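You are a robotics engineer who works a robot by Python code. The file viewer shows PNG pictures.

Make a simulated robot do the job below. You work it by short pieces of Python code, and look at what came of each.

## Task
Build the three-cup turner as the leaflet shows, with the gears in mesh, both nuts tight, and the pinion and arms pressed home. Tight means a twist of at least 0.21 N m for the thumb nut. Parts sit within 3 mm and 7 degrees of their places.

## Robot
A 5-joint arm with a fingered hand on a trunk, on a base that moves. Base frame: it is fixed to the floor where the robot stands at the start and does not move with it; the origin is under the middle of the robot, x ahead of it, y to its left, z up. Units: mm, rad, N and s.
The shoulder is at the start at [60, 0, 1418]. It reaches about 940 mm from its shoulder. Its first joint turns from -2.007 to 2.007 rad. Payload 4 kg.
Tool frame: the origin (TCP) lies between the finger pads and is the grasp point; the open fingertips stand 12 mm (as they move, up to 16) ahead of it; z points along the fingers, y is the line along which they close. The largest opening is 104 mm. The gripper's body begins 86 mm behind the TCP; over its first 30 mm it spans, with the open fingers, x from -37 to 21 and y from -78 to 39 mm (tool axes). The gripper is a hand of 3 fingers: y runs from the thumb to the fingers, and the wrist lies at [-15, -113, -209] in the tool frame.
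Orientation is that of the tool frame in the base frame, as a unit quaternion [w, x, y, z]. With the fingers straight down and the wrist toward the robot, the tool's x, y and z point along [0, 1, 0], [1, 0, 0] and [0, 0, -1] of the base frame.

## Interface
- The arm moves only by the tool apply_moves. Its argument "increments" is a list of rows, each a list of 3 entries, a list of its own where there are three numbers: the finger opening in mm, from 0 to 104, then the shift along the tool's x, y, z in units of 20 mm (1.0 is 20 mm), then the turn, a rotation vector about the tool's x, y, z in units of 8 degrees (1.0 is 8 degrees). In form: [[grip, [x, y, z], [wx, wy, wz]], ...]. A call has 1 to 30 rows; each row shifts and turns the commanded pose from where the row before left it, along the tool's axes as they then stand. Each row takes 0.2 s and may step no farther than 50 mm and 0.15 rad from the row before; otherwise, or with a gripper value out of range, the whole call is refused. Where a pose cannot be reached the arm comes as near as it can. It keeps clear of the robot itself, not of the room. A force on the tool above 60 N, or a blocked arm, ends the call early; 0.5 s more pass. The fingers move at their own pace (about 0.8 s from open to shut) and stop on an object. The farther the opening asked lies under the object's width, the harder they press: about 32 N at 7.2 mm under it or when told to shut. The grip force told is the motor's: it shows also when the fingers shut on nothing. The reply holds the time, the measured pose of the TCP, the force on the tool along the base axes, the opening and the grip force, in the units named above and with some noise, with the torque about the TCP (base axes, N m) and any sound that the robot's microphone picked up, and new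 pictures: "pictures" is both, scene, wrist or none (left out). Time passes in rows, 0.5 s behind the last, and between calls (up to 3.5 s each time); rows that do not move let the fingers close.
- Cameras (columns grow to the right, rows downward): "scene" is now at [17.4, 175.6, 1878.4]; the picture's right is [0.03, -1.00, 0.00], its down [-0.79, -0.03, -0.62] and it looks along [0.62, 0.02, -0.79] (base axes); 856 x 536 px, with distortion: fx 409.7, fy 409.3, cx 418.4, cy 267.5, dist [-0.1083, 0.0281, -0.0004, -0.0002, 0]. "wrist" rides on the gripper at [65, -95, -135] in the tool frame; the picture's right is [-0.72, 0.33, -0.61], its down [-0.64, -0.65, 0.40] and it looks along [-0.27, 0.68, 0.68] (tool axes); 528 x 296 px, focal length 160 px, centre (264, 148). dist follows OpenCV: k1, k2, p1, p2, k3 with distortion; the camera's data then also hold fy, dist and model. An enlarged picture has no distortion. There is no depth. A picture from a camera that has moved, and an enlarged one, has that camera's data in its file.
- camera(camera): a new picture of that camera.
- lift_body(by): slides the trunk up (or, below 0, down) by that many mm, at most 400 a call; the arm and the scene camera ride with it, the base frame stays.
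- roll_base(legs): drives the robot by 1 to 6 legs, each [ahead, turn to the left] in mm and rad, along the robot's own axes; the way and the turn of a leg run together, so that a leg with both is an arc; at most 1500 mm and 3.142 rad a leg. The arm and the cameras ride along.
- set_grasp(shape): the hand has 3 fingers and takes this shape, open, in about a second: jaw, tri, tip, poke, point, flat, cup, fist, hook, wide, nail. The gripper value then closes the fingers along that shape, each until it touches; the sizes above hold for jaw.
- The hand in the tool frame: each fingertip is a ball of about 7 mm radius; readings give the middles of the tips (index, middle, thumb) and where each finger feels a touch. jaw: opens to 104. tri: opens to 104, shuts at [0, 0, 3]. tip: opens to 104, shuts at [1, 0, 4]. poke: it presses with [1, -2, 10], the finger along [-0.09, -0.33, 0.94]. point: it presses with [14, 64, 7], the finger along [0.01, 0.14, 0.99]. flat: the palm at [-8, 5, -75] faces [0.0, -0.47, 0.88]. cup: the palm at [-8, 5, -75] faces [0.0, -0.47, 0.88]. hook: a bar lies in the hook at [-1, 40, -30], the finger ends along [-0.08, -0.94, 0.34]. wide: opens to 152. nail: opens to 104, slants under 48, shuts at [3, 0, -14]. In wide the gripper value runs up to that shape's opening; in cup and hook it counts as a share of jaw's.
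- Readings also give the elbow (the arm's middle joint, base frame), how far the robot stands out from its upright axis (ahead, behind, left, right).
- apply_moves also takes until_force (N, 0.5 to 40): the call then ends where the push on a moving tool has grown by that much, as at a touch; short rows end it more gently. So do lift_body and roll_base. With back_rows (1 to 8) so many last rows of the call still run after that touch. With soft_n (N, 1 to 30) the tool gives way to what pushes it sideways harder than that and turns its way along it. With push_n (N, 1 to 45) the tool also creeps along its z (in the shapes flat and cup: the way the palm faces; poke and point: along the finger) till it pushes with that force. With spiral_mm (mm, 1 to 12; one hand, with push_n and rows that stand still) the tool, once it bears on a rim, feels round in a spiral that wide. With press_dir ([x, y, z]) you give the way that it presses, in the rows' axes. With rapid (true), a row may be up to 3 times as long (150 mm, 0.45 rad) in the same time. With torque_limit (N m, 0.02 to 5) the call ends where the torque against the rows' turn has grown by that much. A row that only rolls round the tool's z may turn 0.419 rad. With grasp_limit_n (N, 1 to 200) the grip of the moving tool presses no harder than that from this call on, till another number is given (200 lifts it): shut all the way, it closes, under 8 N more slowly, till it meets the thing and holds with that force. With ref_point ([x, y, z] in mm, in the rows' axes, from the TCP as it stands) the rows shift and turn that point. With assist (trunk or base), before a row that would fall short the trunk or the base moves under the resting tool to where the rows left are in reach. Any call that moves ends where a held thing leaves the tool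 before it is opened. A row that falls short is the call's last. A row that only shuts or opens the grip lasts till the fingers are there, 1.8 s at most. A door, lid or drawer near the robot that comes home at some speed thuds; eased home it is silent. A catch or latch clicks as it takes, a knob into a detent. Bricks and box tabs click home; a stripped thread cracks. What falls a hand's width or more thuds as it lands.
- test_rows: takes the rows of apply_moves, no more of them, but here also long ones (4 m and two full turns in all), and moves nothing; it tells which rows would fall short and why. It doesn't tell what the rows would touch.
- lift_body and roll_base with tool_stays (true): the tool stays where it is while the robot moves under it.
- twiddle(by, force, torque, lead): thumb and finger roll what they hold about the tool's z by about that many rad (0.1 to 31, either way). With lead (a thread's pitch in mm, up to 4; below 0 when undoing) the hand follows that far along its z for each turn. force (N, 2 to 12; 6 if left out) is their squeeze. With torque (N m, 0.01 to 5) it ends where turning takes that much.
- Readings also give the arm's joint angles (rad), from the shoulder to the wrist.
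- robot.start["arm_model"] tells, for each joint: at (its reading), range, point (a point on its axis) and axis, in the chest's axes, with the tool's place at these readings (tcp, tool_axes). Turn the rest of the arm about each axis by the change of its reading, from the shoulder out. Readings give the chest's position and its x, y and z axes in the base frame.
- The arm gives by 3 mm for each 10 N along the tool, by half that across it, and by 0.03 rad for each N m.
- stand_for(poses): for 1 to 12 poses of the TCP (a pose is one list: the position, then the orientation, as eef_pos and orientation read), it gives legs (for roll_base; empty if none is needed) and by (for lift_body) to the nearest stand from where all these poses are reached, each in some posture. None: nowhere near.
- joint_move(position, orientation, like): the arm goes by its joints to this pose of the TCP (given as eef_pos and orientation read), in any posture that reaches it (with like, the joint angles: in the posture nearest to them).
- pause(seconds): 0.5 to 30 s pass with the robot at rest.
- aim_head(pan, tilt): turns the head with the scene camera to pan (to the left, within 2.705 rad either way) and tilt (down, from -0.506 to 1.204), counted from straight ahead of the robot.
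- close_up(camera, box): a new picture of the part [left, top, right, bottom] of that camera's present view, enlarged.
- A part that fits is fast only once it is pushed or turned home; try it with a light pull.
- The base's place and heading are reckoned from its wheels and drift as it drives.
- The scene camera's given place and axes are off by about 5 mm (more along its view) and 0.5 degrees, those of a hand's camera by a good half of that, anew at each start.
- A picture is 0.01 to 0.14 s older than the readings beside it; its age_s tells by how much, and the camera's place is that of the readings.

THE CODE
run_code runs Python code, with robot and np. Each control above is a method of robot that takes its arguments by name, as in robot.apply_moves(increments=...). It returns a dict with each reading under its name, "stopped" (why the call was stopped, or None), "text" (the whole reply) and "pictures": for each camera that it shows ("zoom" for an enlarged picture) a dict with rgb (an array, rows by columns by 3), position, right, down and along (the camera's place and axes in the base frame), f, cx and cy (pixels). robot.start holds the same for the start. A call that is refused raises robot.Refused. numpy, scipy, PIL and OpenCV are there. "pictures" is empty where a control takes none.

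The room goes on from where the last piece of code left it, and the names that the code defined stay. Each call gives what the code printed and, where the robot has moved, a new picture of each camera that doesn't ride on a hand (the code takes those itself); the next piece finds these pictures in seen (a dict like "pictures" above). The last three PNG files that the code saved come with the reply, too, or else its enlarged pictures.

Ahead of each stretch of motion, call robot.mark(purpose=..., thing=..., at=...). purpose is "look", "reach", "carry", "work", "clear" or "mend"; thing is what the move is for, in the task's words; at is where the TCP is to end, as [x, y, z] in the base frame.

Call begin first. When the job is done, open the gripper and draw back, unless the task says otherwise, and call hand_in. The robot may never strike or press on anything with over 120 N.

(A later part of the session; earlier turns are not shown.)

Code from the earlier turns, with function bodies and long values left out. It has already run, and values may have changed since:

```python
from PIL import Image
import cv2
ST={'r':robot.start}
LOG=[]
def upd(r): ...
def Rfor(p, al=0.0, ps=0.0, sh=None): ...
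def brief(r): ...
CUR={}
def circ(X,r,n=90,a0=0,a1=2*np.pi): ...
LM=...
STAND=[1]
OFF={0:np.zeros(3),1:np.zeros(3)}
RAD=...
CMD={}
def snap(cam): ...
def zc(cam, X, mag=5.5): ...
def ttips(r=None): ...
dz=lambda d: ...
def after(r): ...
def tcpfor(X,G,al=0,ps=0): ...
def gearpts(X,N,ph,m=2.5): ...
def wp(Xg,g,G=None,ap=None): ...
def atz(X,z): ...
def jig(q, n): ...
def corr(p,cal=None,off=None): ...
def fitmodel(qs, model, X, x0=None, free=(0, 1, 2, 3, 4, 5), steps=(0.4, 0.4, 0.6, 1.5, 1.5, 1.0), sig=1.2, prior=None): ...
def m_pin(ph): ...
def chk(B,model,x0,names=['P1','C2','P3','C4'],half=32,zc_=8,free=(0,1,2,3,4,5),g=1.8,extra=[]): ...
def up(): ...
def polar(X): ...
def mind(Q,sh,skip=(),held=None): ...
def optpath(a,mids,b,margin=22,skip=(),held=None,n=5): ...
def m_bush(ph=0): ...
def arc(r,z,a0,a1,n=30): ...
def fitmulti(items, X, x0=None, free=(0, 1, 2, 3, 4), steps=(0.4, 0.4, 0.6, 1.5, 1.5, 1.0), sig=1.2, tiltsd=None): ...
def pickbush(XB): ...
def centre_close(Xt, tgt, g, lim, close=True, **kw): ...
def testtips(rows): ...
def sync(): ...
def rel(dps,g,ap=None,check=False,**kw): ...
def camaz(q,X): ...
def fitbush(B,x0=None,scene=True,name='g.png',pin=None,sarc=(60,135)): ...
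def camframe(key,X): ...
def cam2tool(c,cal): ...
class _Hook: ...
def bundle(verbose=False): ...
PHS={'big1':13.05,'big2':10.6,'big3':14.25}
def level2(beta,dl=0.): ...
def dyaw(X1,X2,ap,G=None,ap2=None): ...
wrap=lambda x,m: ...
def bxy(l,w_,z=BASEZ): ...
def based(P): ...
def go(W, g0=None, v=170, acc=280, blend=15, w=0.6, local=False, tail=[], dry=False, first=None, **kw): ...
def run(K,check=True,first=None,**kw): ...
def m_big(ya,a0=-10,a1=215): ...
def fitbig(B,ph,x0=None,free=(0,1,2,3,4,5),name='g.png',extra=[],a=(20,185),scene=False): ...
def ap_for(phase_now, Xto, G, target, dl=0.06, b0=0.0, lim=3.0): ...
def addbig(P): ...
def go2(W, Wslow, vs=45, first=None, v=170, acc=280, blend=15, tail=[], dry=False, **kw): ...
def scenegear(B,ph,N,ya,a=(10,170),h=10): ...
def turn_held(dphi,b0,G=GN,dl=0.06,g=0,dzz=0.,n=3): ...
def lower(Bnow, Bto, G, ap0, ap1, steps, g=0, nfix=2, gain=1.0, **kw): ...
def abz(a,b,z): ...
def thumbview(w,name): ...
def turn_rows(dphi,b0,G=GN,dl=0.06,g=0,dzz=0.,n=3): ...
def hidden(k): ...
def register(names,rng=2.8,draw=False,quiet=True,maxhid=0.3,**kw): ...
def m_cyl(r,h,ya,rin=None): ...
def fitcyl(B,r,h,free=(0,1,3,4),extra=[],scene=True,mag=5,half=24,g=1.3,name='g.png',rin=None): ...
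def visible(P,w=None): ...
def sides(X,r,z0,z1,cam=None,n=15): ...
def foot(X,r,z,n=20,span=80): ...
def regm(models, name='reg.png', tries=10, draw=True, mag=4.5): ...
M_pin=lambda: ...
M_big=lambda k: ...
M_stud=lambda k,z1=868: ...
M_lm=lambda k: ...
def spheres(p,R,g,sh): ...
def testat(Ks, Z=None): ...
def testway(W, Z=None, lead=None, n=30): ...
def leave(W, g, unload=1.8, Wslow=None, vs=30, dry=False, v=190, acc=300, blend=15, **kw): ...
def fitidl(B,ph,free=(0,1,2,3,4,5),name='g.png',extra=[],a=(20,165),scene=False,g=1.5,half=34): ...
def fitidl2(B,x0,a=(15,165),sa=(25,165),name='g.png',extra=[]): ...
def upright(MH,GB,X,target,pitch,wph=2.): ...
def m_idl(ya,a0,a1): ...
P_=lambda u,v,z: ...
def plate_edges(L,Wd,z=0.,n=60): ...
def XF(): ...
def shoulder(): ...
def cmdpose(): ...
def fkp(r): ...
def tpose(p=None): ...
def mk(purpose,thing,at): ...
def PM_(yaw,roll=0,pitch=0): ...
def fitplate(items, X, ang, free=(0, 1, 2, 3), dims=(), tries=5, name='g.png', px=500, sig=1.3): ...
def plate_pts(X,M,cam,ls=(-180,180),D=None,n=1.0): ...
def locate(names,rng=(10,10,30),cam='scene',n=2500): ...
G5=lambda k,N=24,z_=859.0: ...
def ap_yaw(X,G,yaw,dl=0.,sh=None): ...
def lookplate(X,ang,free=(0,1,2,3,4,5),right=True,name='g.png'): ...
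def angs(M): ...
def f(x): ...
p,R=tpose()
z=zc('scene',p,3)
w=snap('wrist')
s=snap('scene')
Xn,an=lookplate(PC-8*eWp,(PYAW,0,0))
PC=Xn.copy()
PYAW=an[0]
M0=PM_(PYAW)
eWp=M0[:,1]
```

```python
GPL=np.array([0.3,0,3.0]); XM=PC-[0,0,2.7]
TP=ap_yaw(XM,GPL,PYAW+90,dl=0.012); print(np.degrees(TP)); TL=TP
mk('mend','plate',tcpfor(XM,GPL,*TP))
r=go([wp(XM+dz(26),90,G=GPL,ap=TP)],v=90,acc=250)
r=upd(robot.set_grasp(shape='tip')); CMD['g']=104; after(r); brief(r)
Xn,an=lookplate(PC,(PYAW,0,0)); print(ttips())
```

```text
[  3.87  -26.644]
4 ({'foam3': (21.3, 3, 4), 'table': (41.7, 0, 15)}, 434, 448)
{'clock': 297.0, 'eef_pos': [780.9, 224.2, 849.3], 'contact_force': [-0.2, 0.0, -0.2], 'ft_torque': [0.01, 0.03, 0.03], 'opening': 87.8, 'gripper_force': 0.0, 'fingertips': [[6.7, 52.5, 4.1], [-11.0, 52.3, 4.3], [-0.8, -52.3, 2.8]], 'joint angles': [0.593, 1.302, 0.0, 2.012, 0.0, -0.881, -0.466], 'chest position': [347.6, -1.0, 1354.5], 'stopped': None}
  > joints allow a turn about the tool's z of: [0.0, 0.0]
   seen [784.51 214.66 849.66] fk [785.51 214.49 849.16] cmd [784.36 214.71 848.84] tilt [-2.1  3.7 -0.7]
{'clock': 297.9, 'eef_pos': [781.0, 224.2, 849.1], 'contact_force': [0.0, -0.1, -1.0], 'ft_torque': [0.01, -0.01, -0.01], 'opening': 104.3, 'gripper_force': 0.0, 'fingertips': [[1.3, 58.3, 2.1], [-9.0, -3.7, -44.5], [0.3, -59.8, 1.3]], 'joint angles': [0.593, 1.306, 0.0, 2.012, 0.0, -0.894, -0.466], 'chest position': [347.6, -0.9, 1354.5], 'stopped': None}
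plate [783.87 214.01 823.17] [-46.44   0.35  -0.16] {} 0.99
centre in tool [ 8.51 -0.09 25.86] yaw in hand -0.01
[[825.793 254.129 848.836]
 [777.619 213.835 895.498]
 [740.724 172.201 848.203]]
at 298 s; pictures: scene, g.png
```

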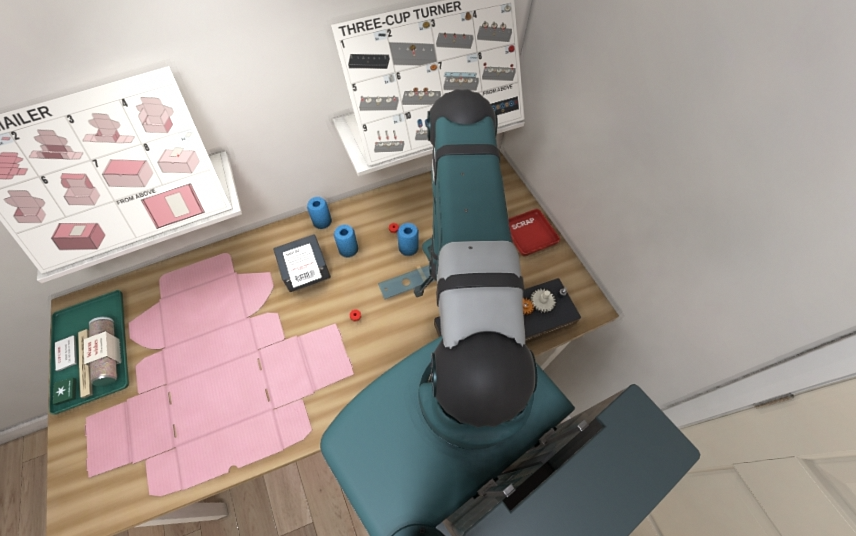

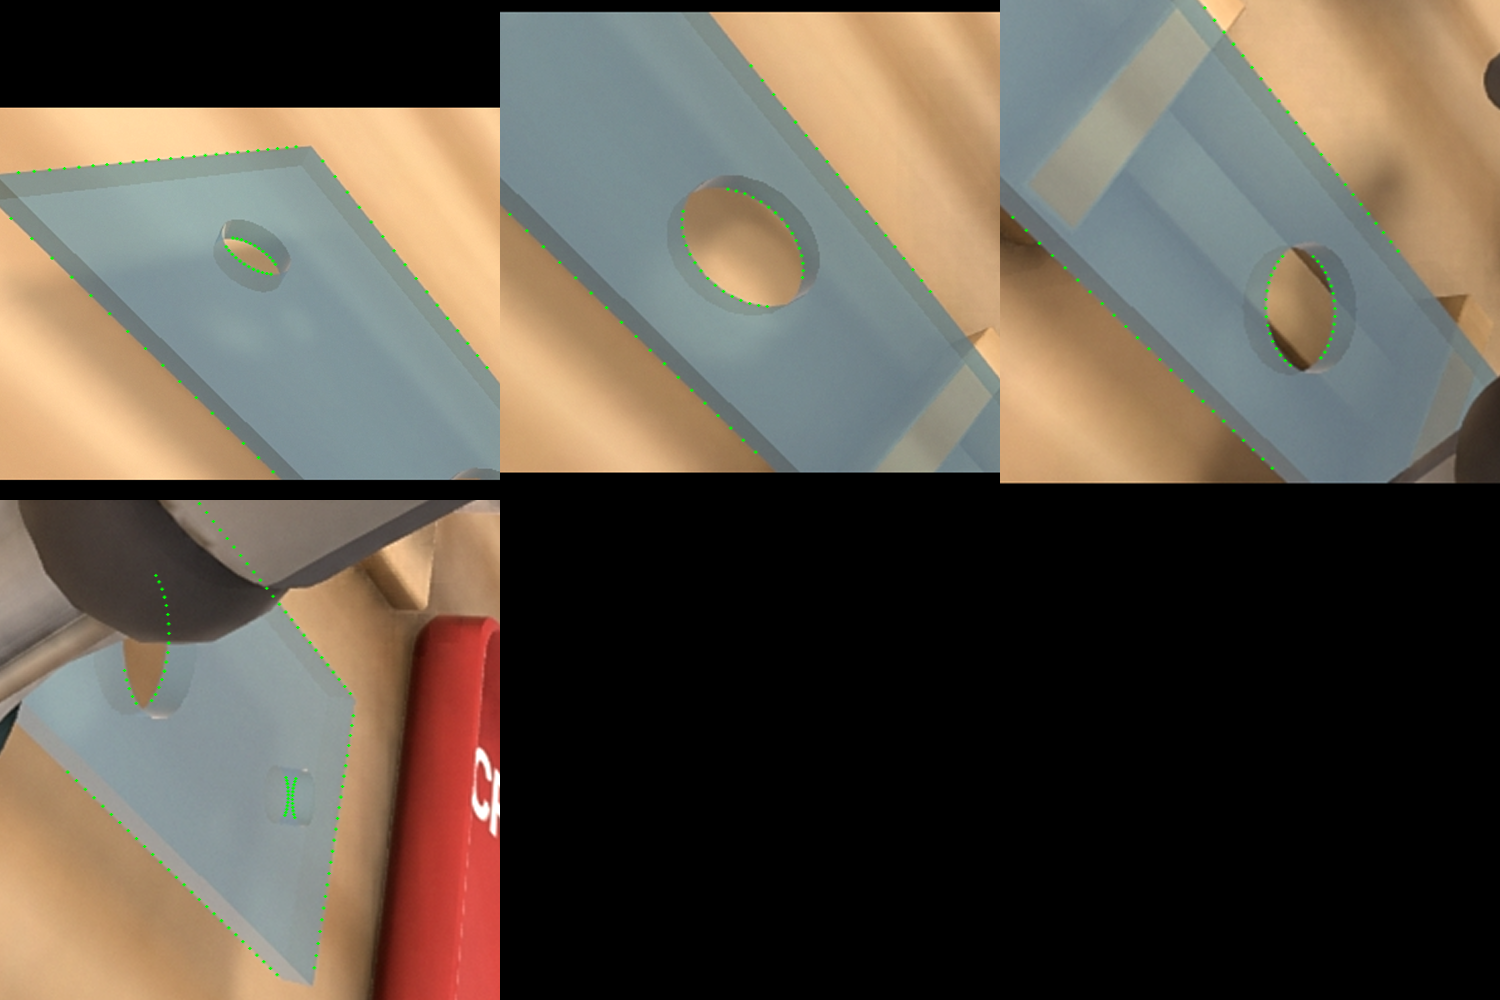

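```python
PC=np.array([784.3,214.15,822.3]); XM=PC-[0,0,2.7]
r=go([wp(XM,62,G=GPL,ap=TP)],v=45,acc=120)
Xn,an=lookplate(PC,(PYAW,0,0)); print(ttips()); M=PM_(*an); print('tips in plate frame (from mid-plane)',((ttips()-(Xn-2.7*M[:,2]))@M).round(2))
```

```text
5 ({'foam3': (17.0, 0, 4), 'table': (36.2, 4, 15)}, 436, 452)
{'clock': 299.4, 'eef_pos': [779.7, 222.4, 822.3], 'contact_force': [-0.1, -0.4, 0.6], 'ft_torque': [0.0, 0.02, -0.02], 'opening': 59.6, 'gripper_force': 0.0, 'fingertips': [[0.6, 35.6, 4.5], [-8.7, -3.7, -48.0], [-0.1, -38.1, 3.1]], 'joint angles': [0.593, 1.388, 0.0, 1.946, 0.0, -0.908, -0.466], 'chest position': [347.6, -0.9, 1354.5], 'stopped': None}
  > joints allow a turn about the tool's z of: [0.0, 0.0]
   seen [782.71 214.94 822.  ] fk [783.4  213.71 821.43] cmd [783.86 214.55 822.56] tilt [ 0.4 -4.6 -0.4]
plate [784.03 216.35 821.86] [-46.36   0.27  -0.09] {} 1.01
centre in tool [0.16 1.92 0.13] yaw in hand 0.0
[[809.045 238.999 818.082]
 [775.409 216.137 870.362]
 [755.871 187.945 818.477]]
tips in plate frame (from mid-plane) [[  0.86  33.72  -1.24]
 [ -5.72  -6.15  51.24]
 [  1.12 -39.99  -0.5 ]]
at 299 s; pictures: scene, g.png
```

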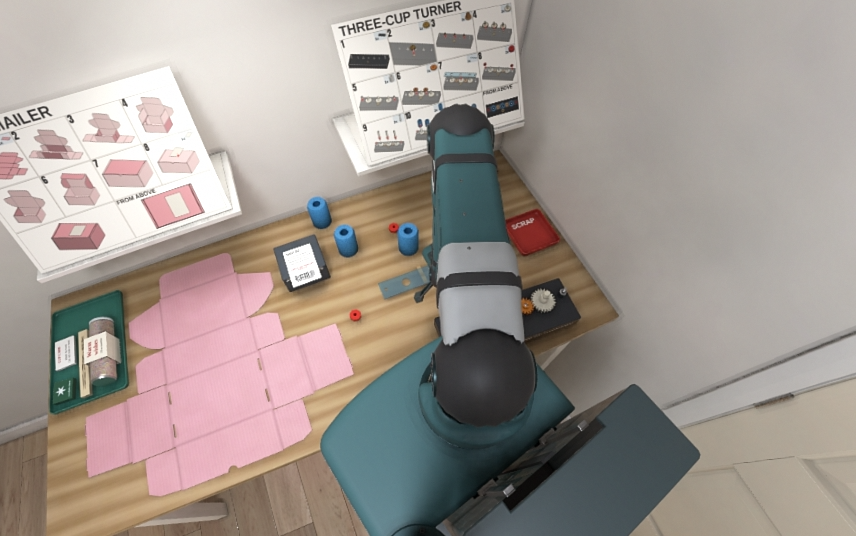

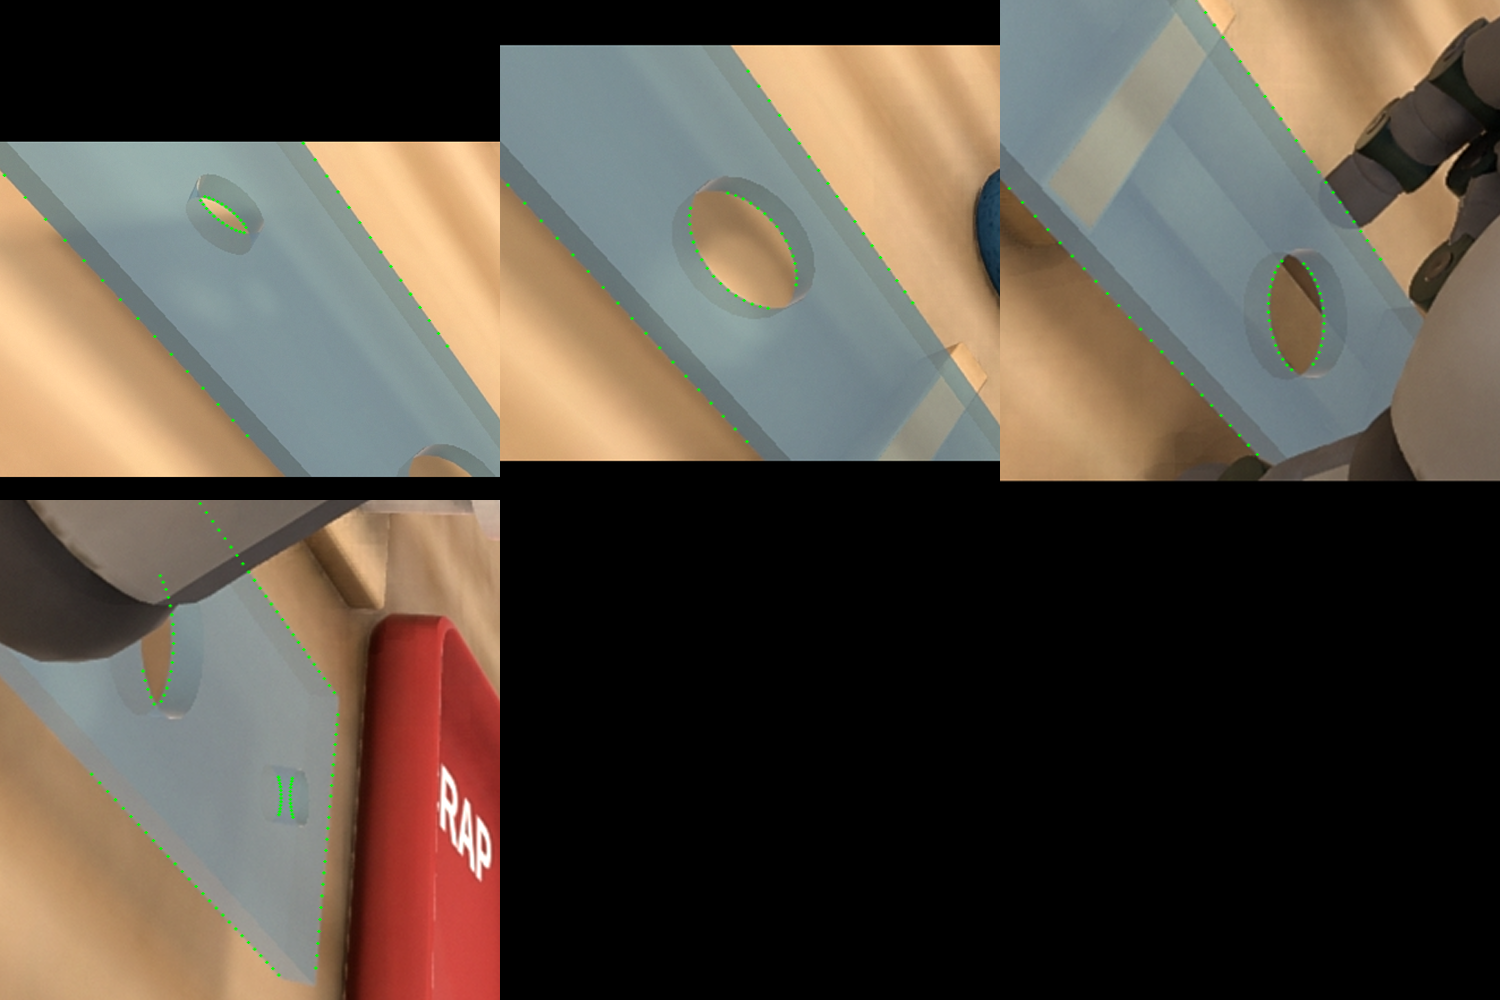

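```python
r=rel([[0,0,0]],0,grasp_limit_n=12); print(r.get('touch'))
Xn,an=lookplate(PC,(PYAW,0,0)); M=PM_(*an); print('tips in plate frame (from mid-plane)',((ttips()-(Xn-2.7*M[:,2]))@M).round(2))
p,R=tpose()
for t_ in r.get('touch') or []:
    if t_ is not None: print('touch',((p+R@np.array(t_)-(Xn-2.7*M[:,2]))@M).round(2))
```

```text
{'clock': 300.9, 'eef_pos': [779.6, 222.4, 822.2], 'contact_force': [0.0, 0.3, 0.3], 'ft_torque': [0.0, 0.0, 0.03], 'opening': 45.3, 'gripper_force': 12.2, 'fingertips': [[0.4, 30.6, 4.3], [-9.0, -4.5, -52.4], [-0.6, -29.7, 2.9]], 'joint angles': [0.593, 1.388, 0.0, 1.946, 0.0, -0.908, -0.466], 'chest position': [347.6, -0.9, 1354.5], 'stopped': None}
  > mean force: [0.06, -0.08, 0.2]
  > touch: [[-0.2, 25.9, 3.1], -, [-0.1, -23.8, 3.4]]
  > joints allow a turn about the tool's z of: [0.0, 0.0]
[[-0.2, 25.9, 3.1], None, [-0.1, -23.8, 3.4]]
plate [783.19 215.85 821.74] [-46.34   0.43  -0.13] {} 1.0
centre in tool [0.28 1.08 0.06] yaw in hand 0.02
tips in plate frame (from mid-plane) [[  1.14  29.55  -1.17]
 [ -6.55  -5.99  55.52]
 [  1.66 -30.76   0.  ]]
touch [ 1.36 24.84  0.12]
touch [  1.33 -24.86  -0.58]
at 301 s; pictures: scene, g.png
```

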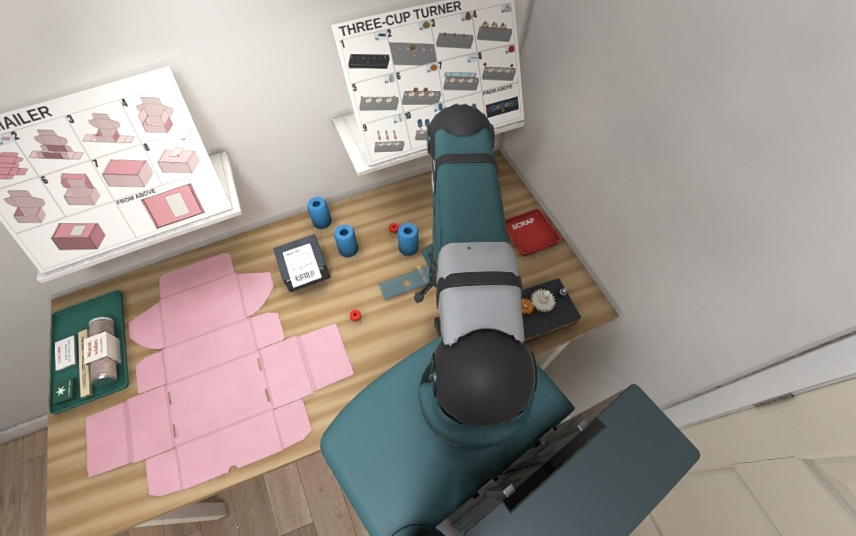

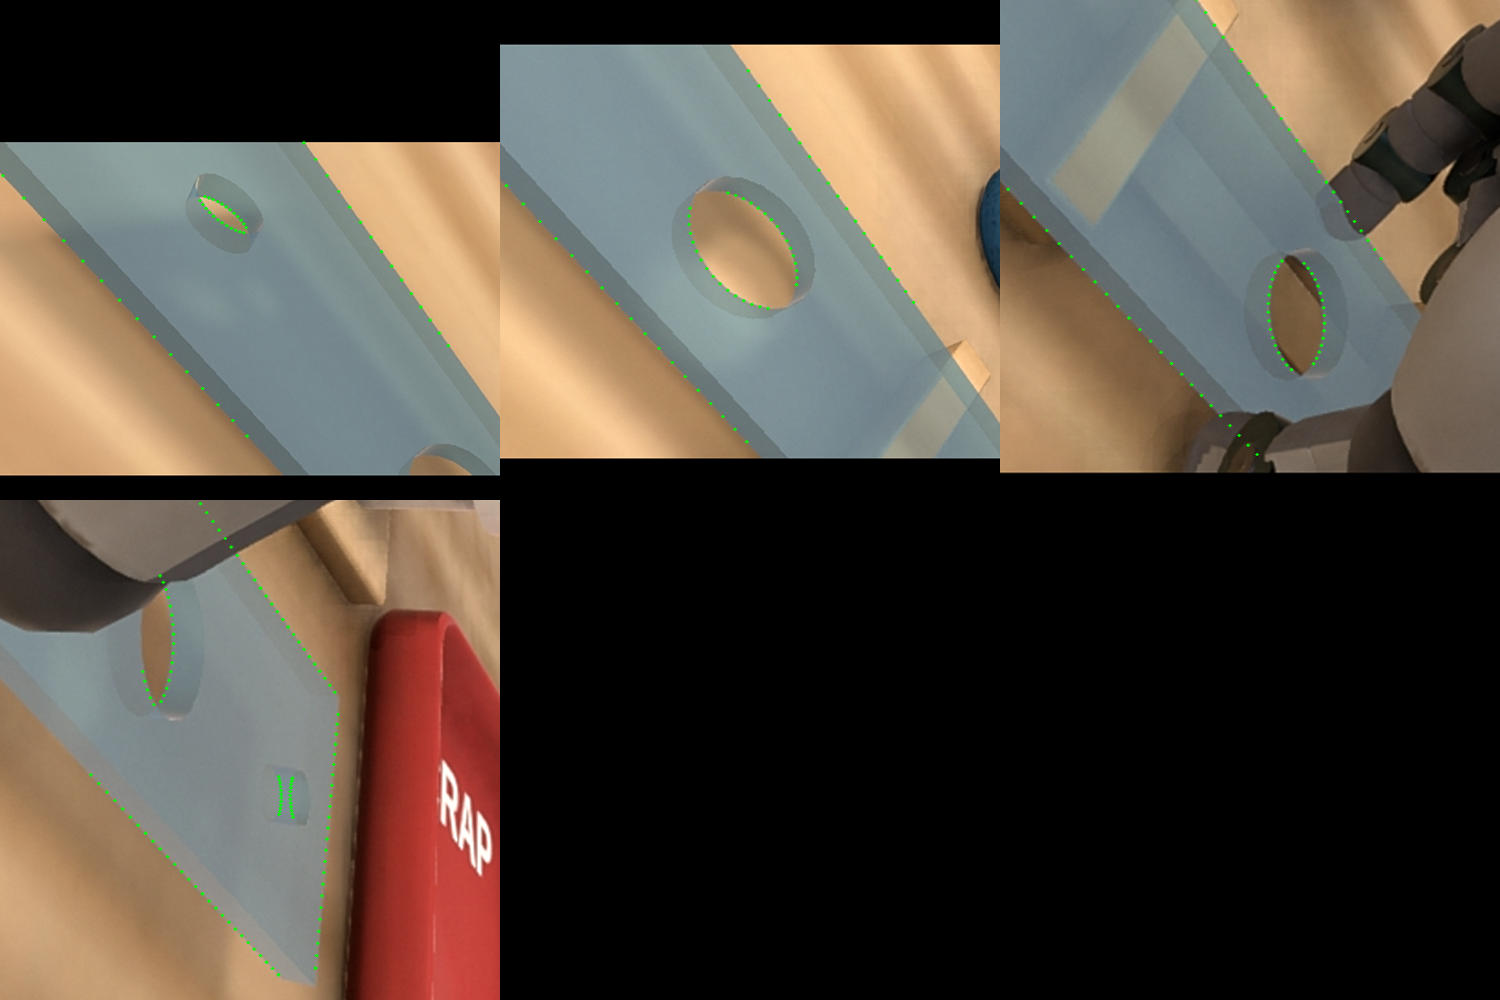

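```python
mk('carry','plate',LM['P3'][:2].tolist()+[876] if 'P3' in LM else [710.2,8.2,876])
r=rel([[0,0,2],[0,0,4],[0,0,4]],0); print(r.get('touch'))
Xn,an=lookplate(Xn+dz(10),an); M=PM_(*an)
p,R=tpose()
for t_ in r.get('touch') or []:
    if t_ is not None: print('touch',((p+R@np.array(t_)-(Xn-2.7*M[:,2]))@M).round(2))
```

```text
{'clock': 301.9, 'eef_pos': [778.0, 223.7, 831.4], 'contact_force': [0.3, -0.3, -0.3], 'ft_torque': [0.02, -0.02, -0.03], 'opening': 44.7, 'gripper_force': 11.9, 'fingertips': [[0.4, 30.6, 4.3], [-8.9, -3.6, -58.3], [-0.6, -29.7, 2.9]], 'joint angles': [0.592, 1.356, 0.0, 1.974, 0.0, -0.904, -0.464], 'chest position': [347.7, -0.8, 1354.5], 'stopped': None}
  > touch: [[-0.2, 26.2, 4.4], -, [0.4, -24.3, 3.1]]
  > joints allow a turn about the tool's z of: [0.0, 0.0]
   seen [782.66 215.39 832.98] fk [783.67 214.4  832.1 ] cmd [784.38 215.38 832.38] tilt [ 1.6 -3.1 -0.1]
[[-0.2, 26.2, 4.4], None, [0.4, -24.3, 3.1]]
plate [783.4  216.41 832.67] [-46.58   0.18  -0.39] {} 1.03
centre in tool [0.32 1.24 0.25] yaw in hand -0.31
touch [ 1.56 25.01 -0.82]
touch [  0.88 -25.5   -0.36]
at 302 s; pictures: scene, g.png
```

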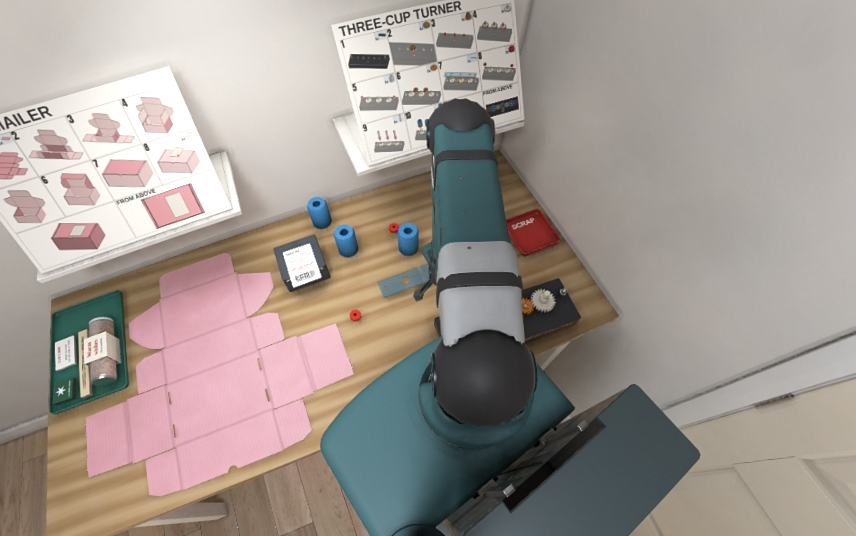

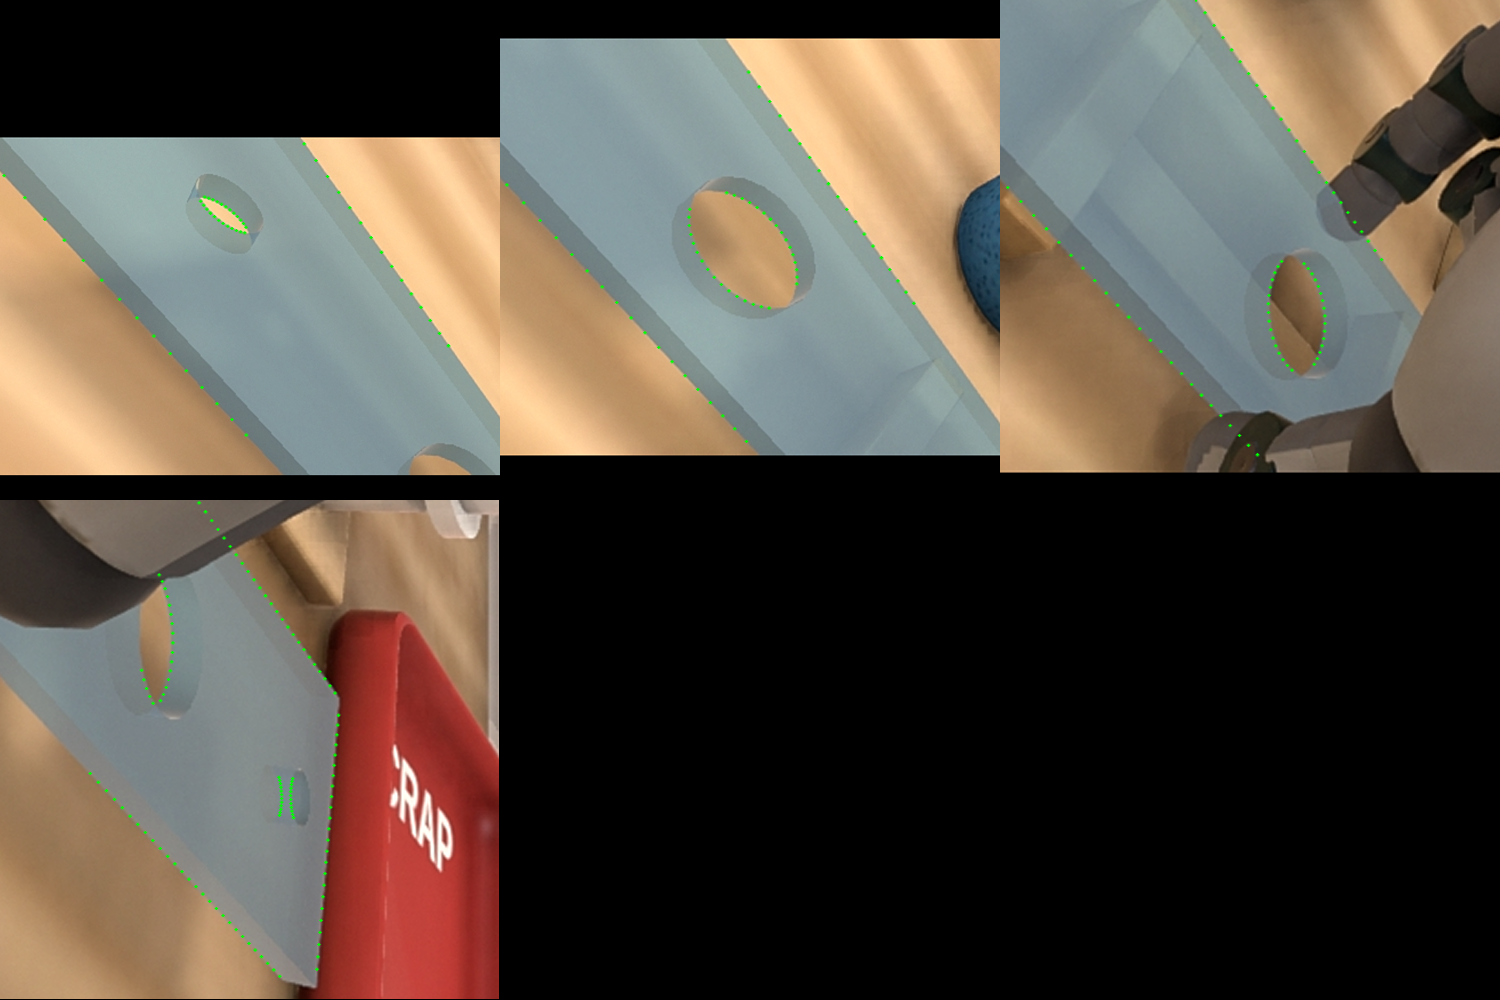

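```python
pc,Rc=sync()
r=go([list(pc+dz(92))+list(TP)+[0]],v=80,acc=140); print(r.get('touch'))
Xn,an=lookplate(Xn+dz(92),an); M=PM_(*an); p,R=tpose(); MH=R.T@M; GH=R.T@(Xn-p); print(GH)
P3=np.array([710.2,8.2,880]); hd=ST['r']['robot x, y, heading'][2]+OFF[3][2]/1000; print('heading',hd)
for d in (220,230,240,250,260,270):
    sh=shoulder()-d*np.array([np.cos(hd),np.sin(hd),0]); pp=P3.copy()
    for _ in range(4): Rk=Rfor(pp,*TP,sh=sh); pp=P3-Rk@GH
    print(d,sh.round(1),angs(Rk@MH).round(2),np.hypot(*(pp-sh)[:2]).round(0))
```

```text
9 ({'foam3': (41.3, 0, 4)}, 385, 444)
{'clock': 304.1, 'eef_pos': [776.6, 223.2, 924.5], 'contact_force': [0.0, 0.1, -0.5], 'ft_torque': [0.02, 0.03, -0.01], 'opening': 44.7, 'gripper_force': 12.0, 'fingertips': [[0.4, 30.6, 4.3], [-8.9, -3.6, -58.3], [-0.6, -29.7, 2.9]], 'joint angles': [0.592, 1.075, 0.0, 2.194, 0.0, -0.843, -0.464], 'chest position': [347.8, -1.0, 1354.5], 'stopped': None}
  > touch: [[-0.1, 26.6, 3.7], -, [0.3, -24.5, 3.7]]
  > joints allow a turn about the tool's z of: [0.0, 0.0]
   seen [782.89 215.42 924.23] fk [782.37 213.66 923.77] cmd [784.2  215.26 924.17] tilt [ 0.9 -3.4 -0.6]
[[-0.1, 26.6, 3.7], None, [0.3, -24.5, 3.7]]
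plate [783.65 216.54 923.79] [-46.67   0.3   -0.76] {} 1.02
centre in tool [0.41 1.31 0.35] yaw in hand -0.36
[0.411 1.313 0.349]
heading 0.9851223555742673
220 [ 259.5 -134.6 1354.5] [-51.59   0.13  -0.67] 472.0
230 [ 254.  -142.9 1354.5] [-50.84   0.13  -0.67] 479.0
240 [ 248.5 -151.2 1354.5] [-50.12   0.13  -0.67] 487.0
250 [ 242.9 -159.6 1354.5] [-49.42   0.13  -0.67] 495.0
260 [ 237.4 -167.9 1354.5] [-48.75   0.13  -0.67] 503.0
270 [ 231.9 -176.2 1354.5] [-48.1    0.13  -0.67] 512.0
at 304 s; pictures: scene, g.png
```

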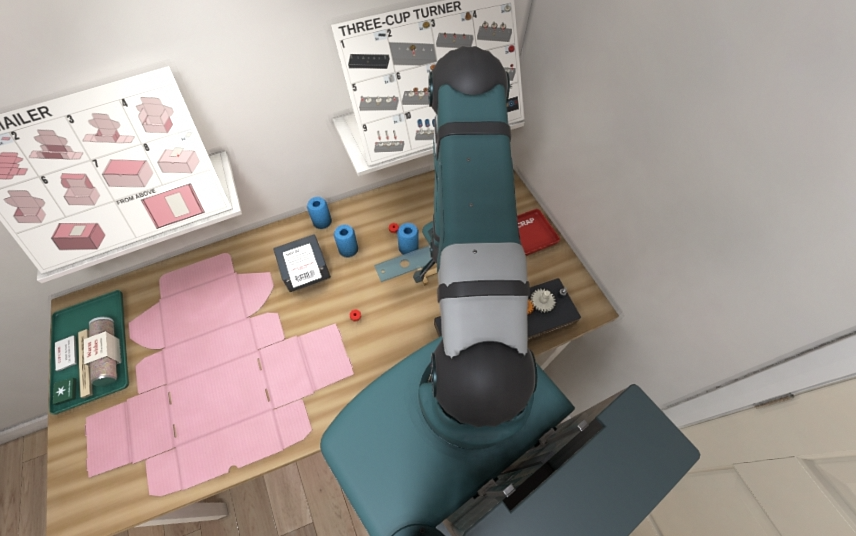

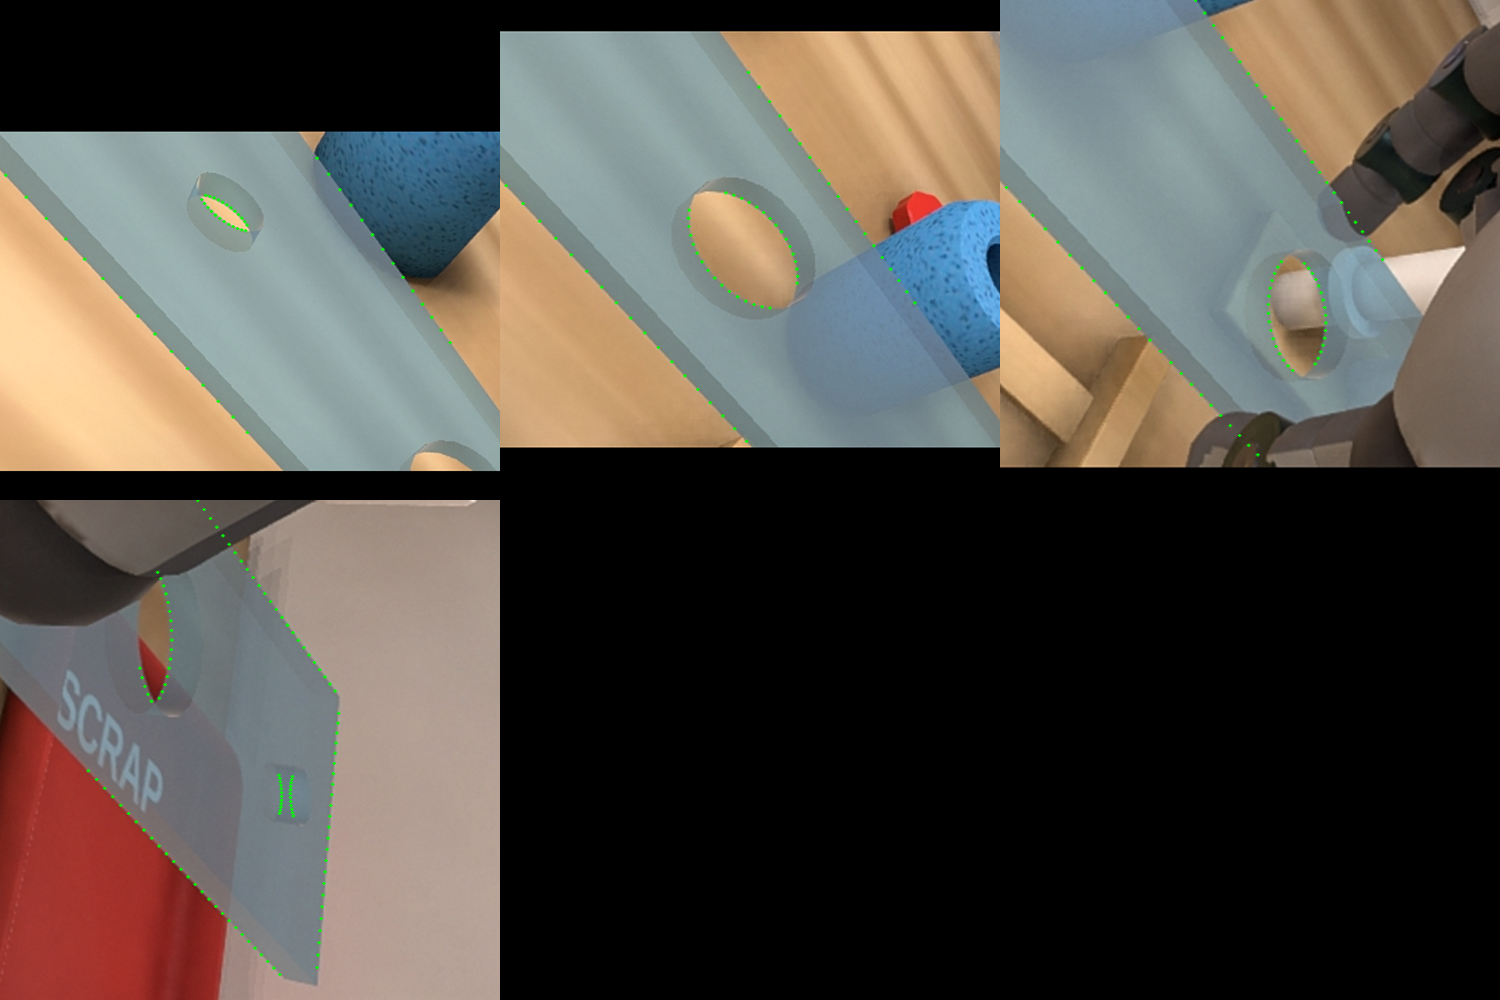

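```python
r=upd(robot.roll_base(legs=[[-238,0]])); STAND[0]=4; OFF[4]=OFF[3].copy(); after(r); brief(r); print(r['robot x, y, heading'])
snap('scene'); snap('wrist')
p,R=tpose(); Xn,an=lookplate(p+R@GH,angs(R@MH))
Image.fromarray(CUR['wrist']['rgb']).resize((1056,592)).save('w.png')
```

```text
{'clock': 306.0, 'eef_pos': [647.0, 20.1, 923.4], 'contact_force': [-0.5, 0.2, -1.1], 'ft_torque': [-0.01, 0.0, -0.01], 'opening': 44.7, 'gripper_force': 12.0, 'fingertips': [[0.4, 30.6, 4.3], [-8.9, -3.6, -58.3], [-0.6, -29.7, 2.9]], 'joint angles': [0.59, 1.075, 0.0, 2.192, 0.0, -0.84, -0.464], 'chest position': [217.8, -205.5, 1354.5], 'stopped': None}
  > touch: [[0.1, 25.9, 4.2], -, [0.4, -24.1, 3.0]]
[214.8, -209.6, 1.01]
plate [647.79  14.32 922.47] [-46.64  -0.13  -0.89] {} 0.97
centre in tool [0.35 1.19 0.23] yaw in hand -0.33
at 306 s; pictures: scene, g.png, w.png
```

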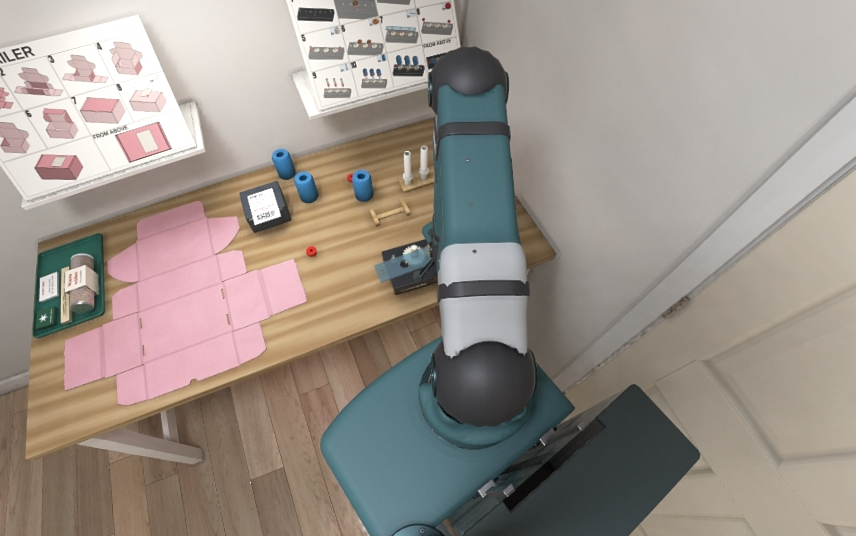

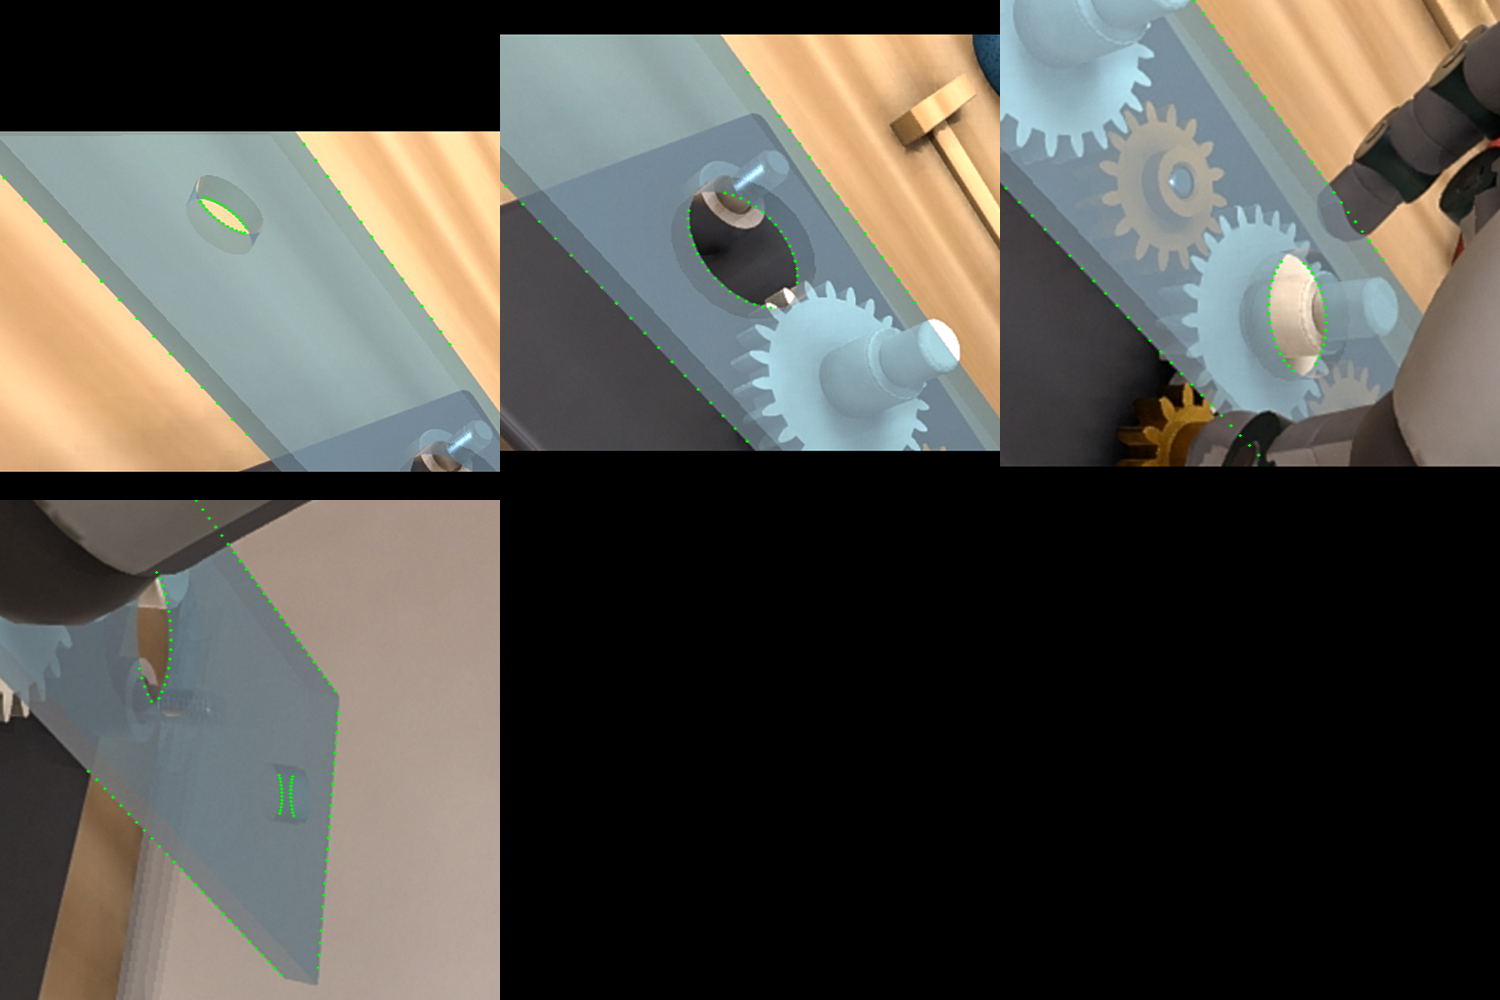

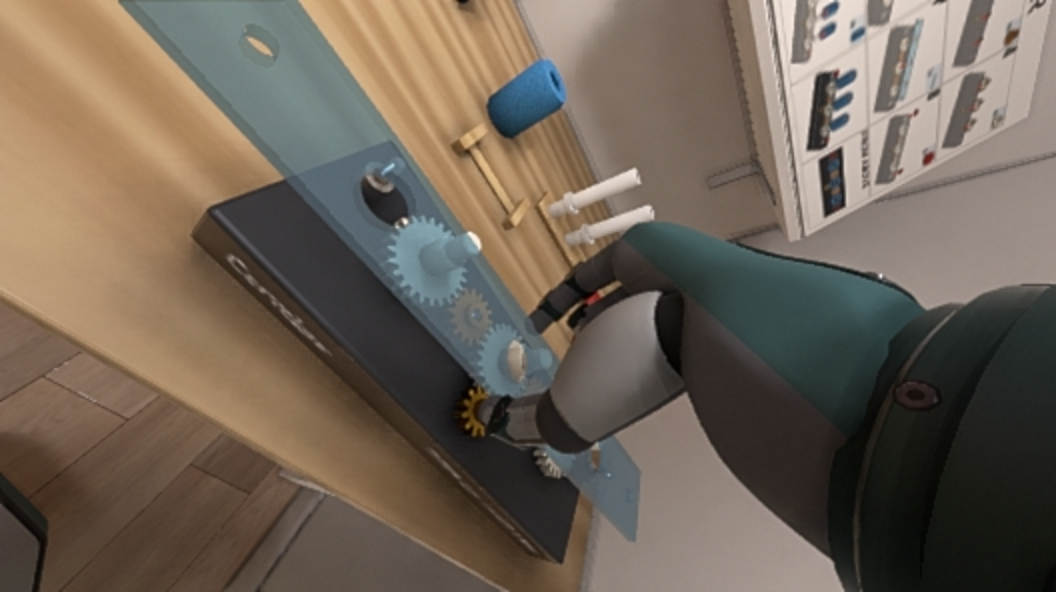

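```python
print({k:(np.round(v,1).tolist(),RAD.get(k)) for k,v in LM.items()})
locate(['nutB','foam1','foam2','foam3','arm1','arm2'],rng=(12,12,25))
```

```text
{'big2': ([598.6, 256.9, 849.1], 7), 'big3': ([678.4, 208.9, 849.1], 7), 'nutB': ([580.3, 377.4, 816.7], 4.3), 'idlerB': ([558.2, 471.6, 816.5], 8.9), 'spacerB': ([505.1, 340.3, 820.3], 9), 'foam1': ([825.6, 605.9, 888.7], 11), 'foam2': ([764.2, 487.5, 888.7], 11), 'foam3': ([830.9, 326.2, 888.7], 11), 'hole1': ([722.8, 293.3, 818.8], 11.8), 'nutA': ([876.1, 390.9, 816.7], 4.3), 'idlerA': ([988.5, 371.7, 816.5], 8.9), 'pinion': ([1061.6, 330.8, 819.0], 7.9), 'bushB': ([490.9, 279.2, 816.3], 4.5), 'spacerA': ([745.1, 630.7, 820.3], 9), 'arm1': ([918.6, 212.5, 940.4], 7.85), 'arm2': ([956.8, 173.1, 940.4], 7.85), 'arm3': ([995.2, 133.8, 940.4], 7.85), 'bushA': ([1088.2, 286.7, 816.3], 4.5), 'big1': ([779.3, 103.3, 849.2], 7), 'P0': ([609.1, 129.9, 885.1], 3.9), 'P1': ([646.3, 85.1, 860.4], 4), 'P2': ([678.2, 46.7, 863.4], 4), 'P3': ([710.2, 8.2, 860.3], 4), 'PM': ([675.6, -20.5, 864.2], 3), 'P4': ([742.1, -30.3, 863.4], 4), 'P5': ([774.1, -68.7, 860.4], 4), 'P6': ([811.2, -113.5, 885.2], 3.9), 'C2': ([678.2, 46.7, 849.3], 8), 'C4': ([742.1, -30.3, 849.3], 8), 'CM': ([675.6, -20.6, 849.3], 7), 'pinion0': ([1100.1, 349.1, 818.0], None), 'bushC': ([453.9, 192.0, 814.7], 4.5), 'B5': ([772.8, -68.6, 862.7], 4.5), 'bushA0': ([1089.3, 286.2, 815.8], None), 'bushB0': ([492.4, 279.3, 815.8], None)}
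stand 4 [  1.16  -6.97 -21.86] [1.4  1.38 1.33 1.36 1.36 1.35]
at 306 s; pictures: loc.png
```

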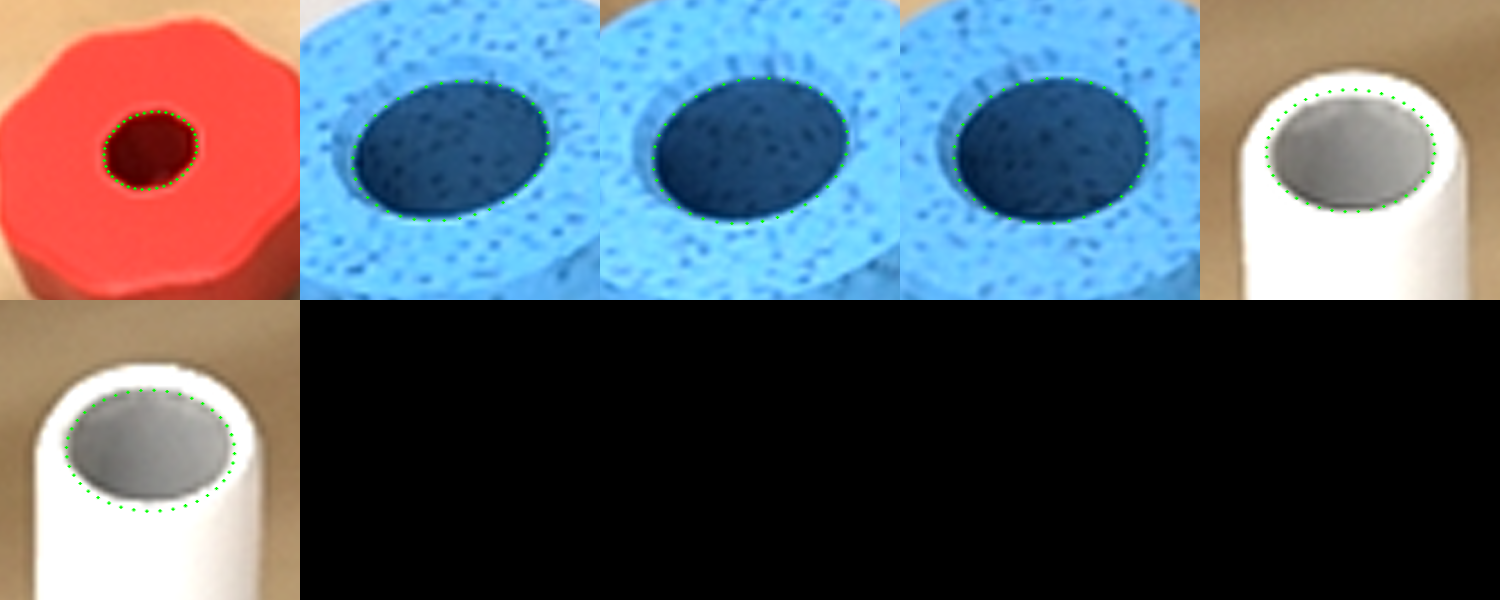

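```python
M_top=lambda k,z0=868,z1=884:visible(np.vstack([sides(LM[k],3.9,z0,z1),circ(atz(LM[k],885.6),3.8,20)]))
def M_shaft(k,lo=861): 
    X=atz(LM[k],0); a=camaz(corr(CUR['wrist']),LM[k]); return visible(np.vstack([sides(LM[k],11,lo,880),sides(LM[k],7.5,883,897),X+arc(6.9,899.3,a+110,a+250,14)]))
regm([M_top('P0'),M_big('P1'),M_big('P3'),M_big('P5'),M_top('P6'),M_shaft('P1'),M_shaft('P3'),visible(gearpts(atz(LM['P2'],859.3),16,PHS.get('P2',0)))][:7])
p,R=tpose(); Xn,an=lookplate(p+R@GH,angs(R@MH)); print(PHS, p, sync()[0], shoulder())
```

```text
jig [ 0.13 -0.39  1.1  -2.62 -1.3   1.21] [0.52 0.84 0.84 0.37 0.66 0.55]
plate [646.73  12.19 923.65] [-46.69  -0.17  -1.05] {} 0.97
centre in tool [0.34 1.19 0.23] yaw in hand -0.33
{'big1': 13.05, 'big2': 10.6, 'big3': 14.25, 'P1': np.float64(6.875451191940817), 'P3': np.float64(8.846145292811318), 'PM': np.float64(26.845215452604975), 'idlerA': np.float64(13.082802298005289), 'idlerB': np.float64(9.632313051491376), 'P5': 8.55, 'P4': np.float64(8.471975543696527)} [646.05   11.183 923.956] [646.735  11.152 923.589] [ 245.476 -153.991 1354.44 ]
at 306 s; pictures: scene, reg.png, g.png
```

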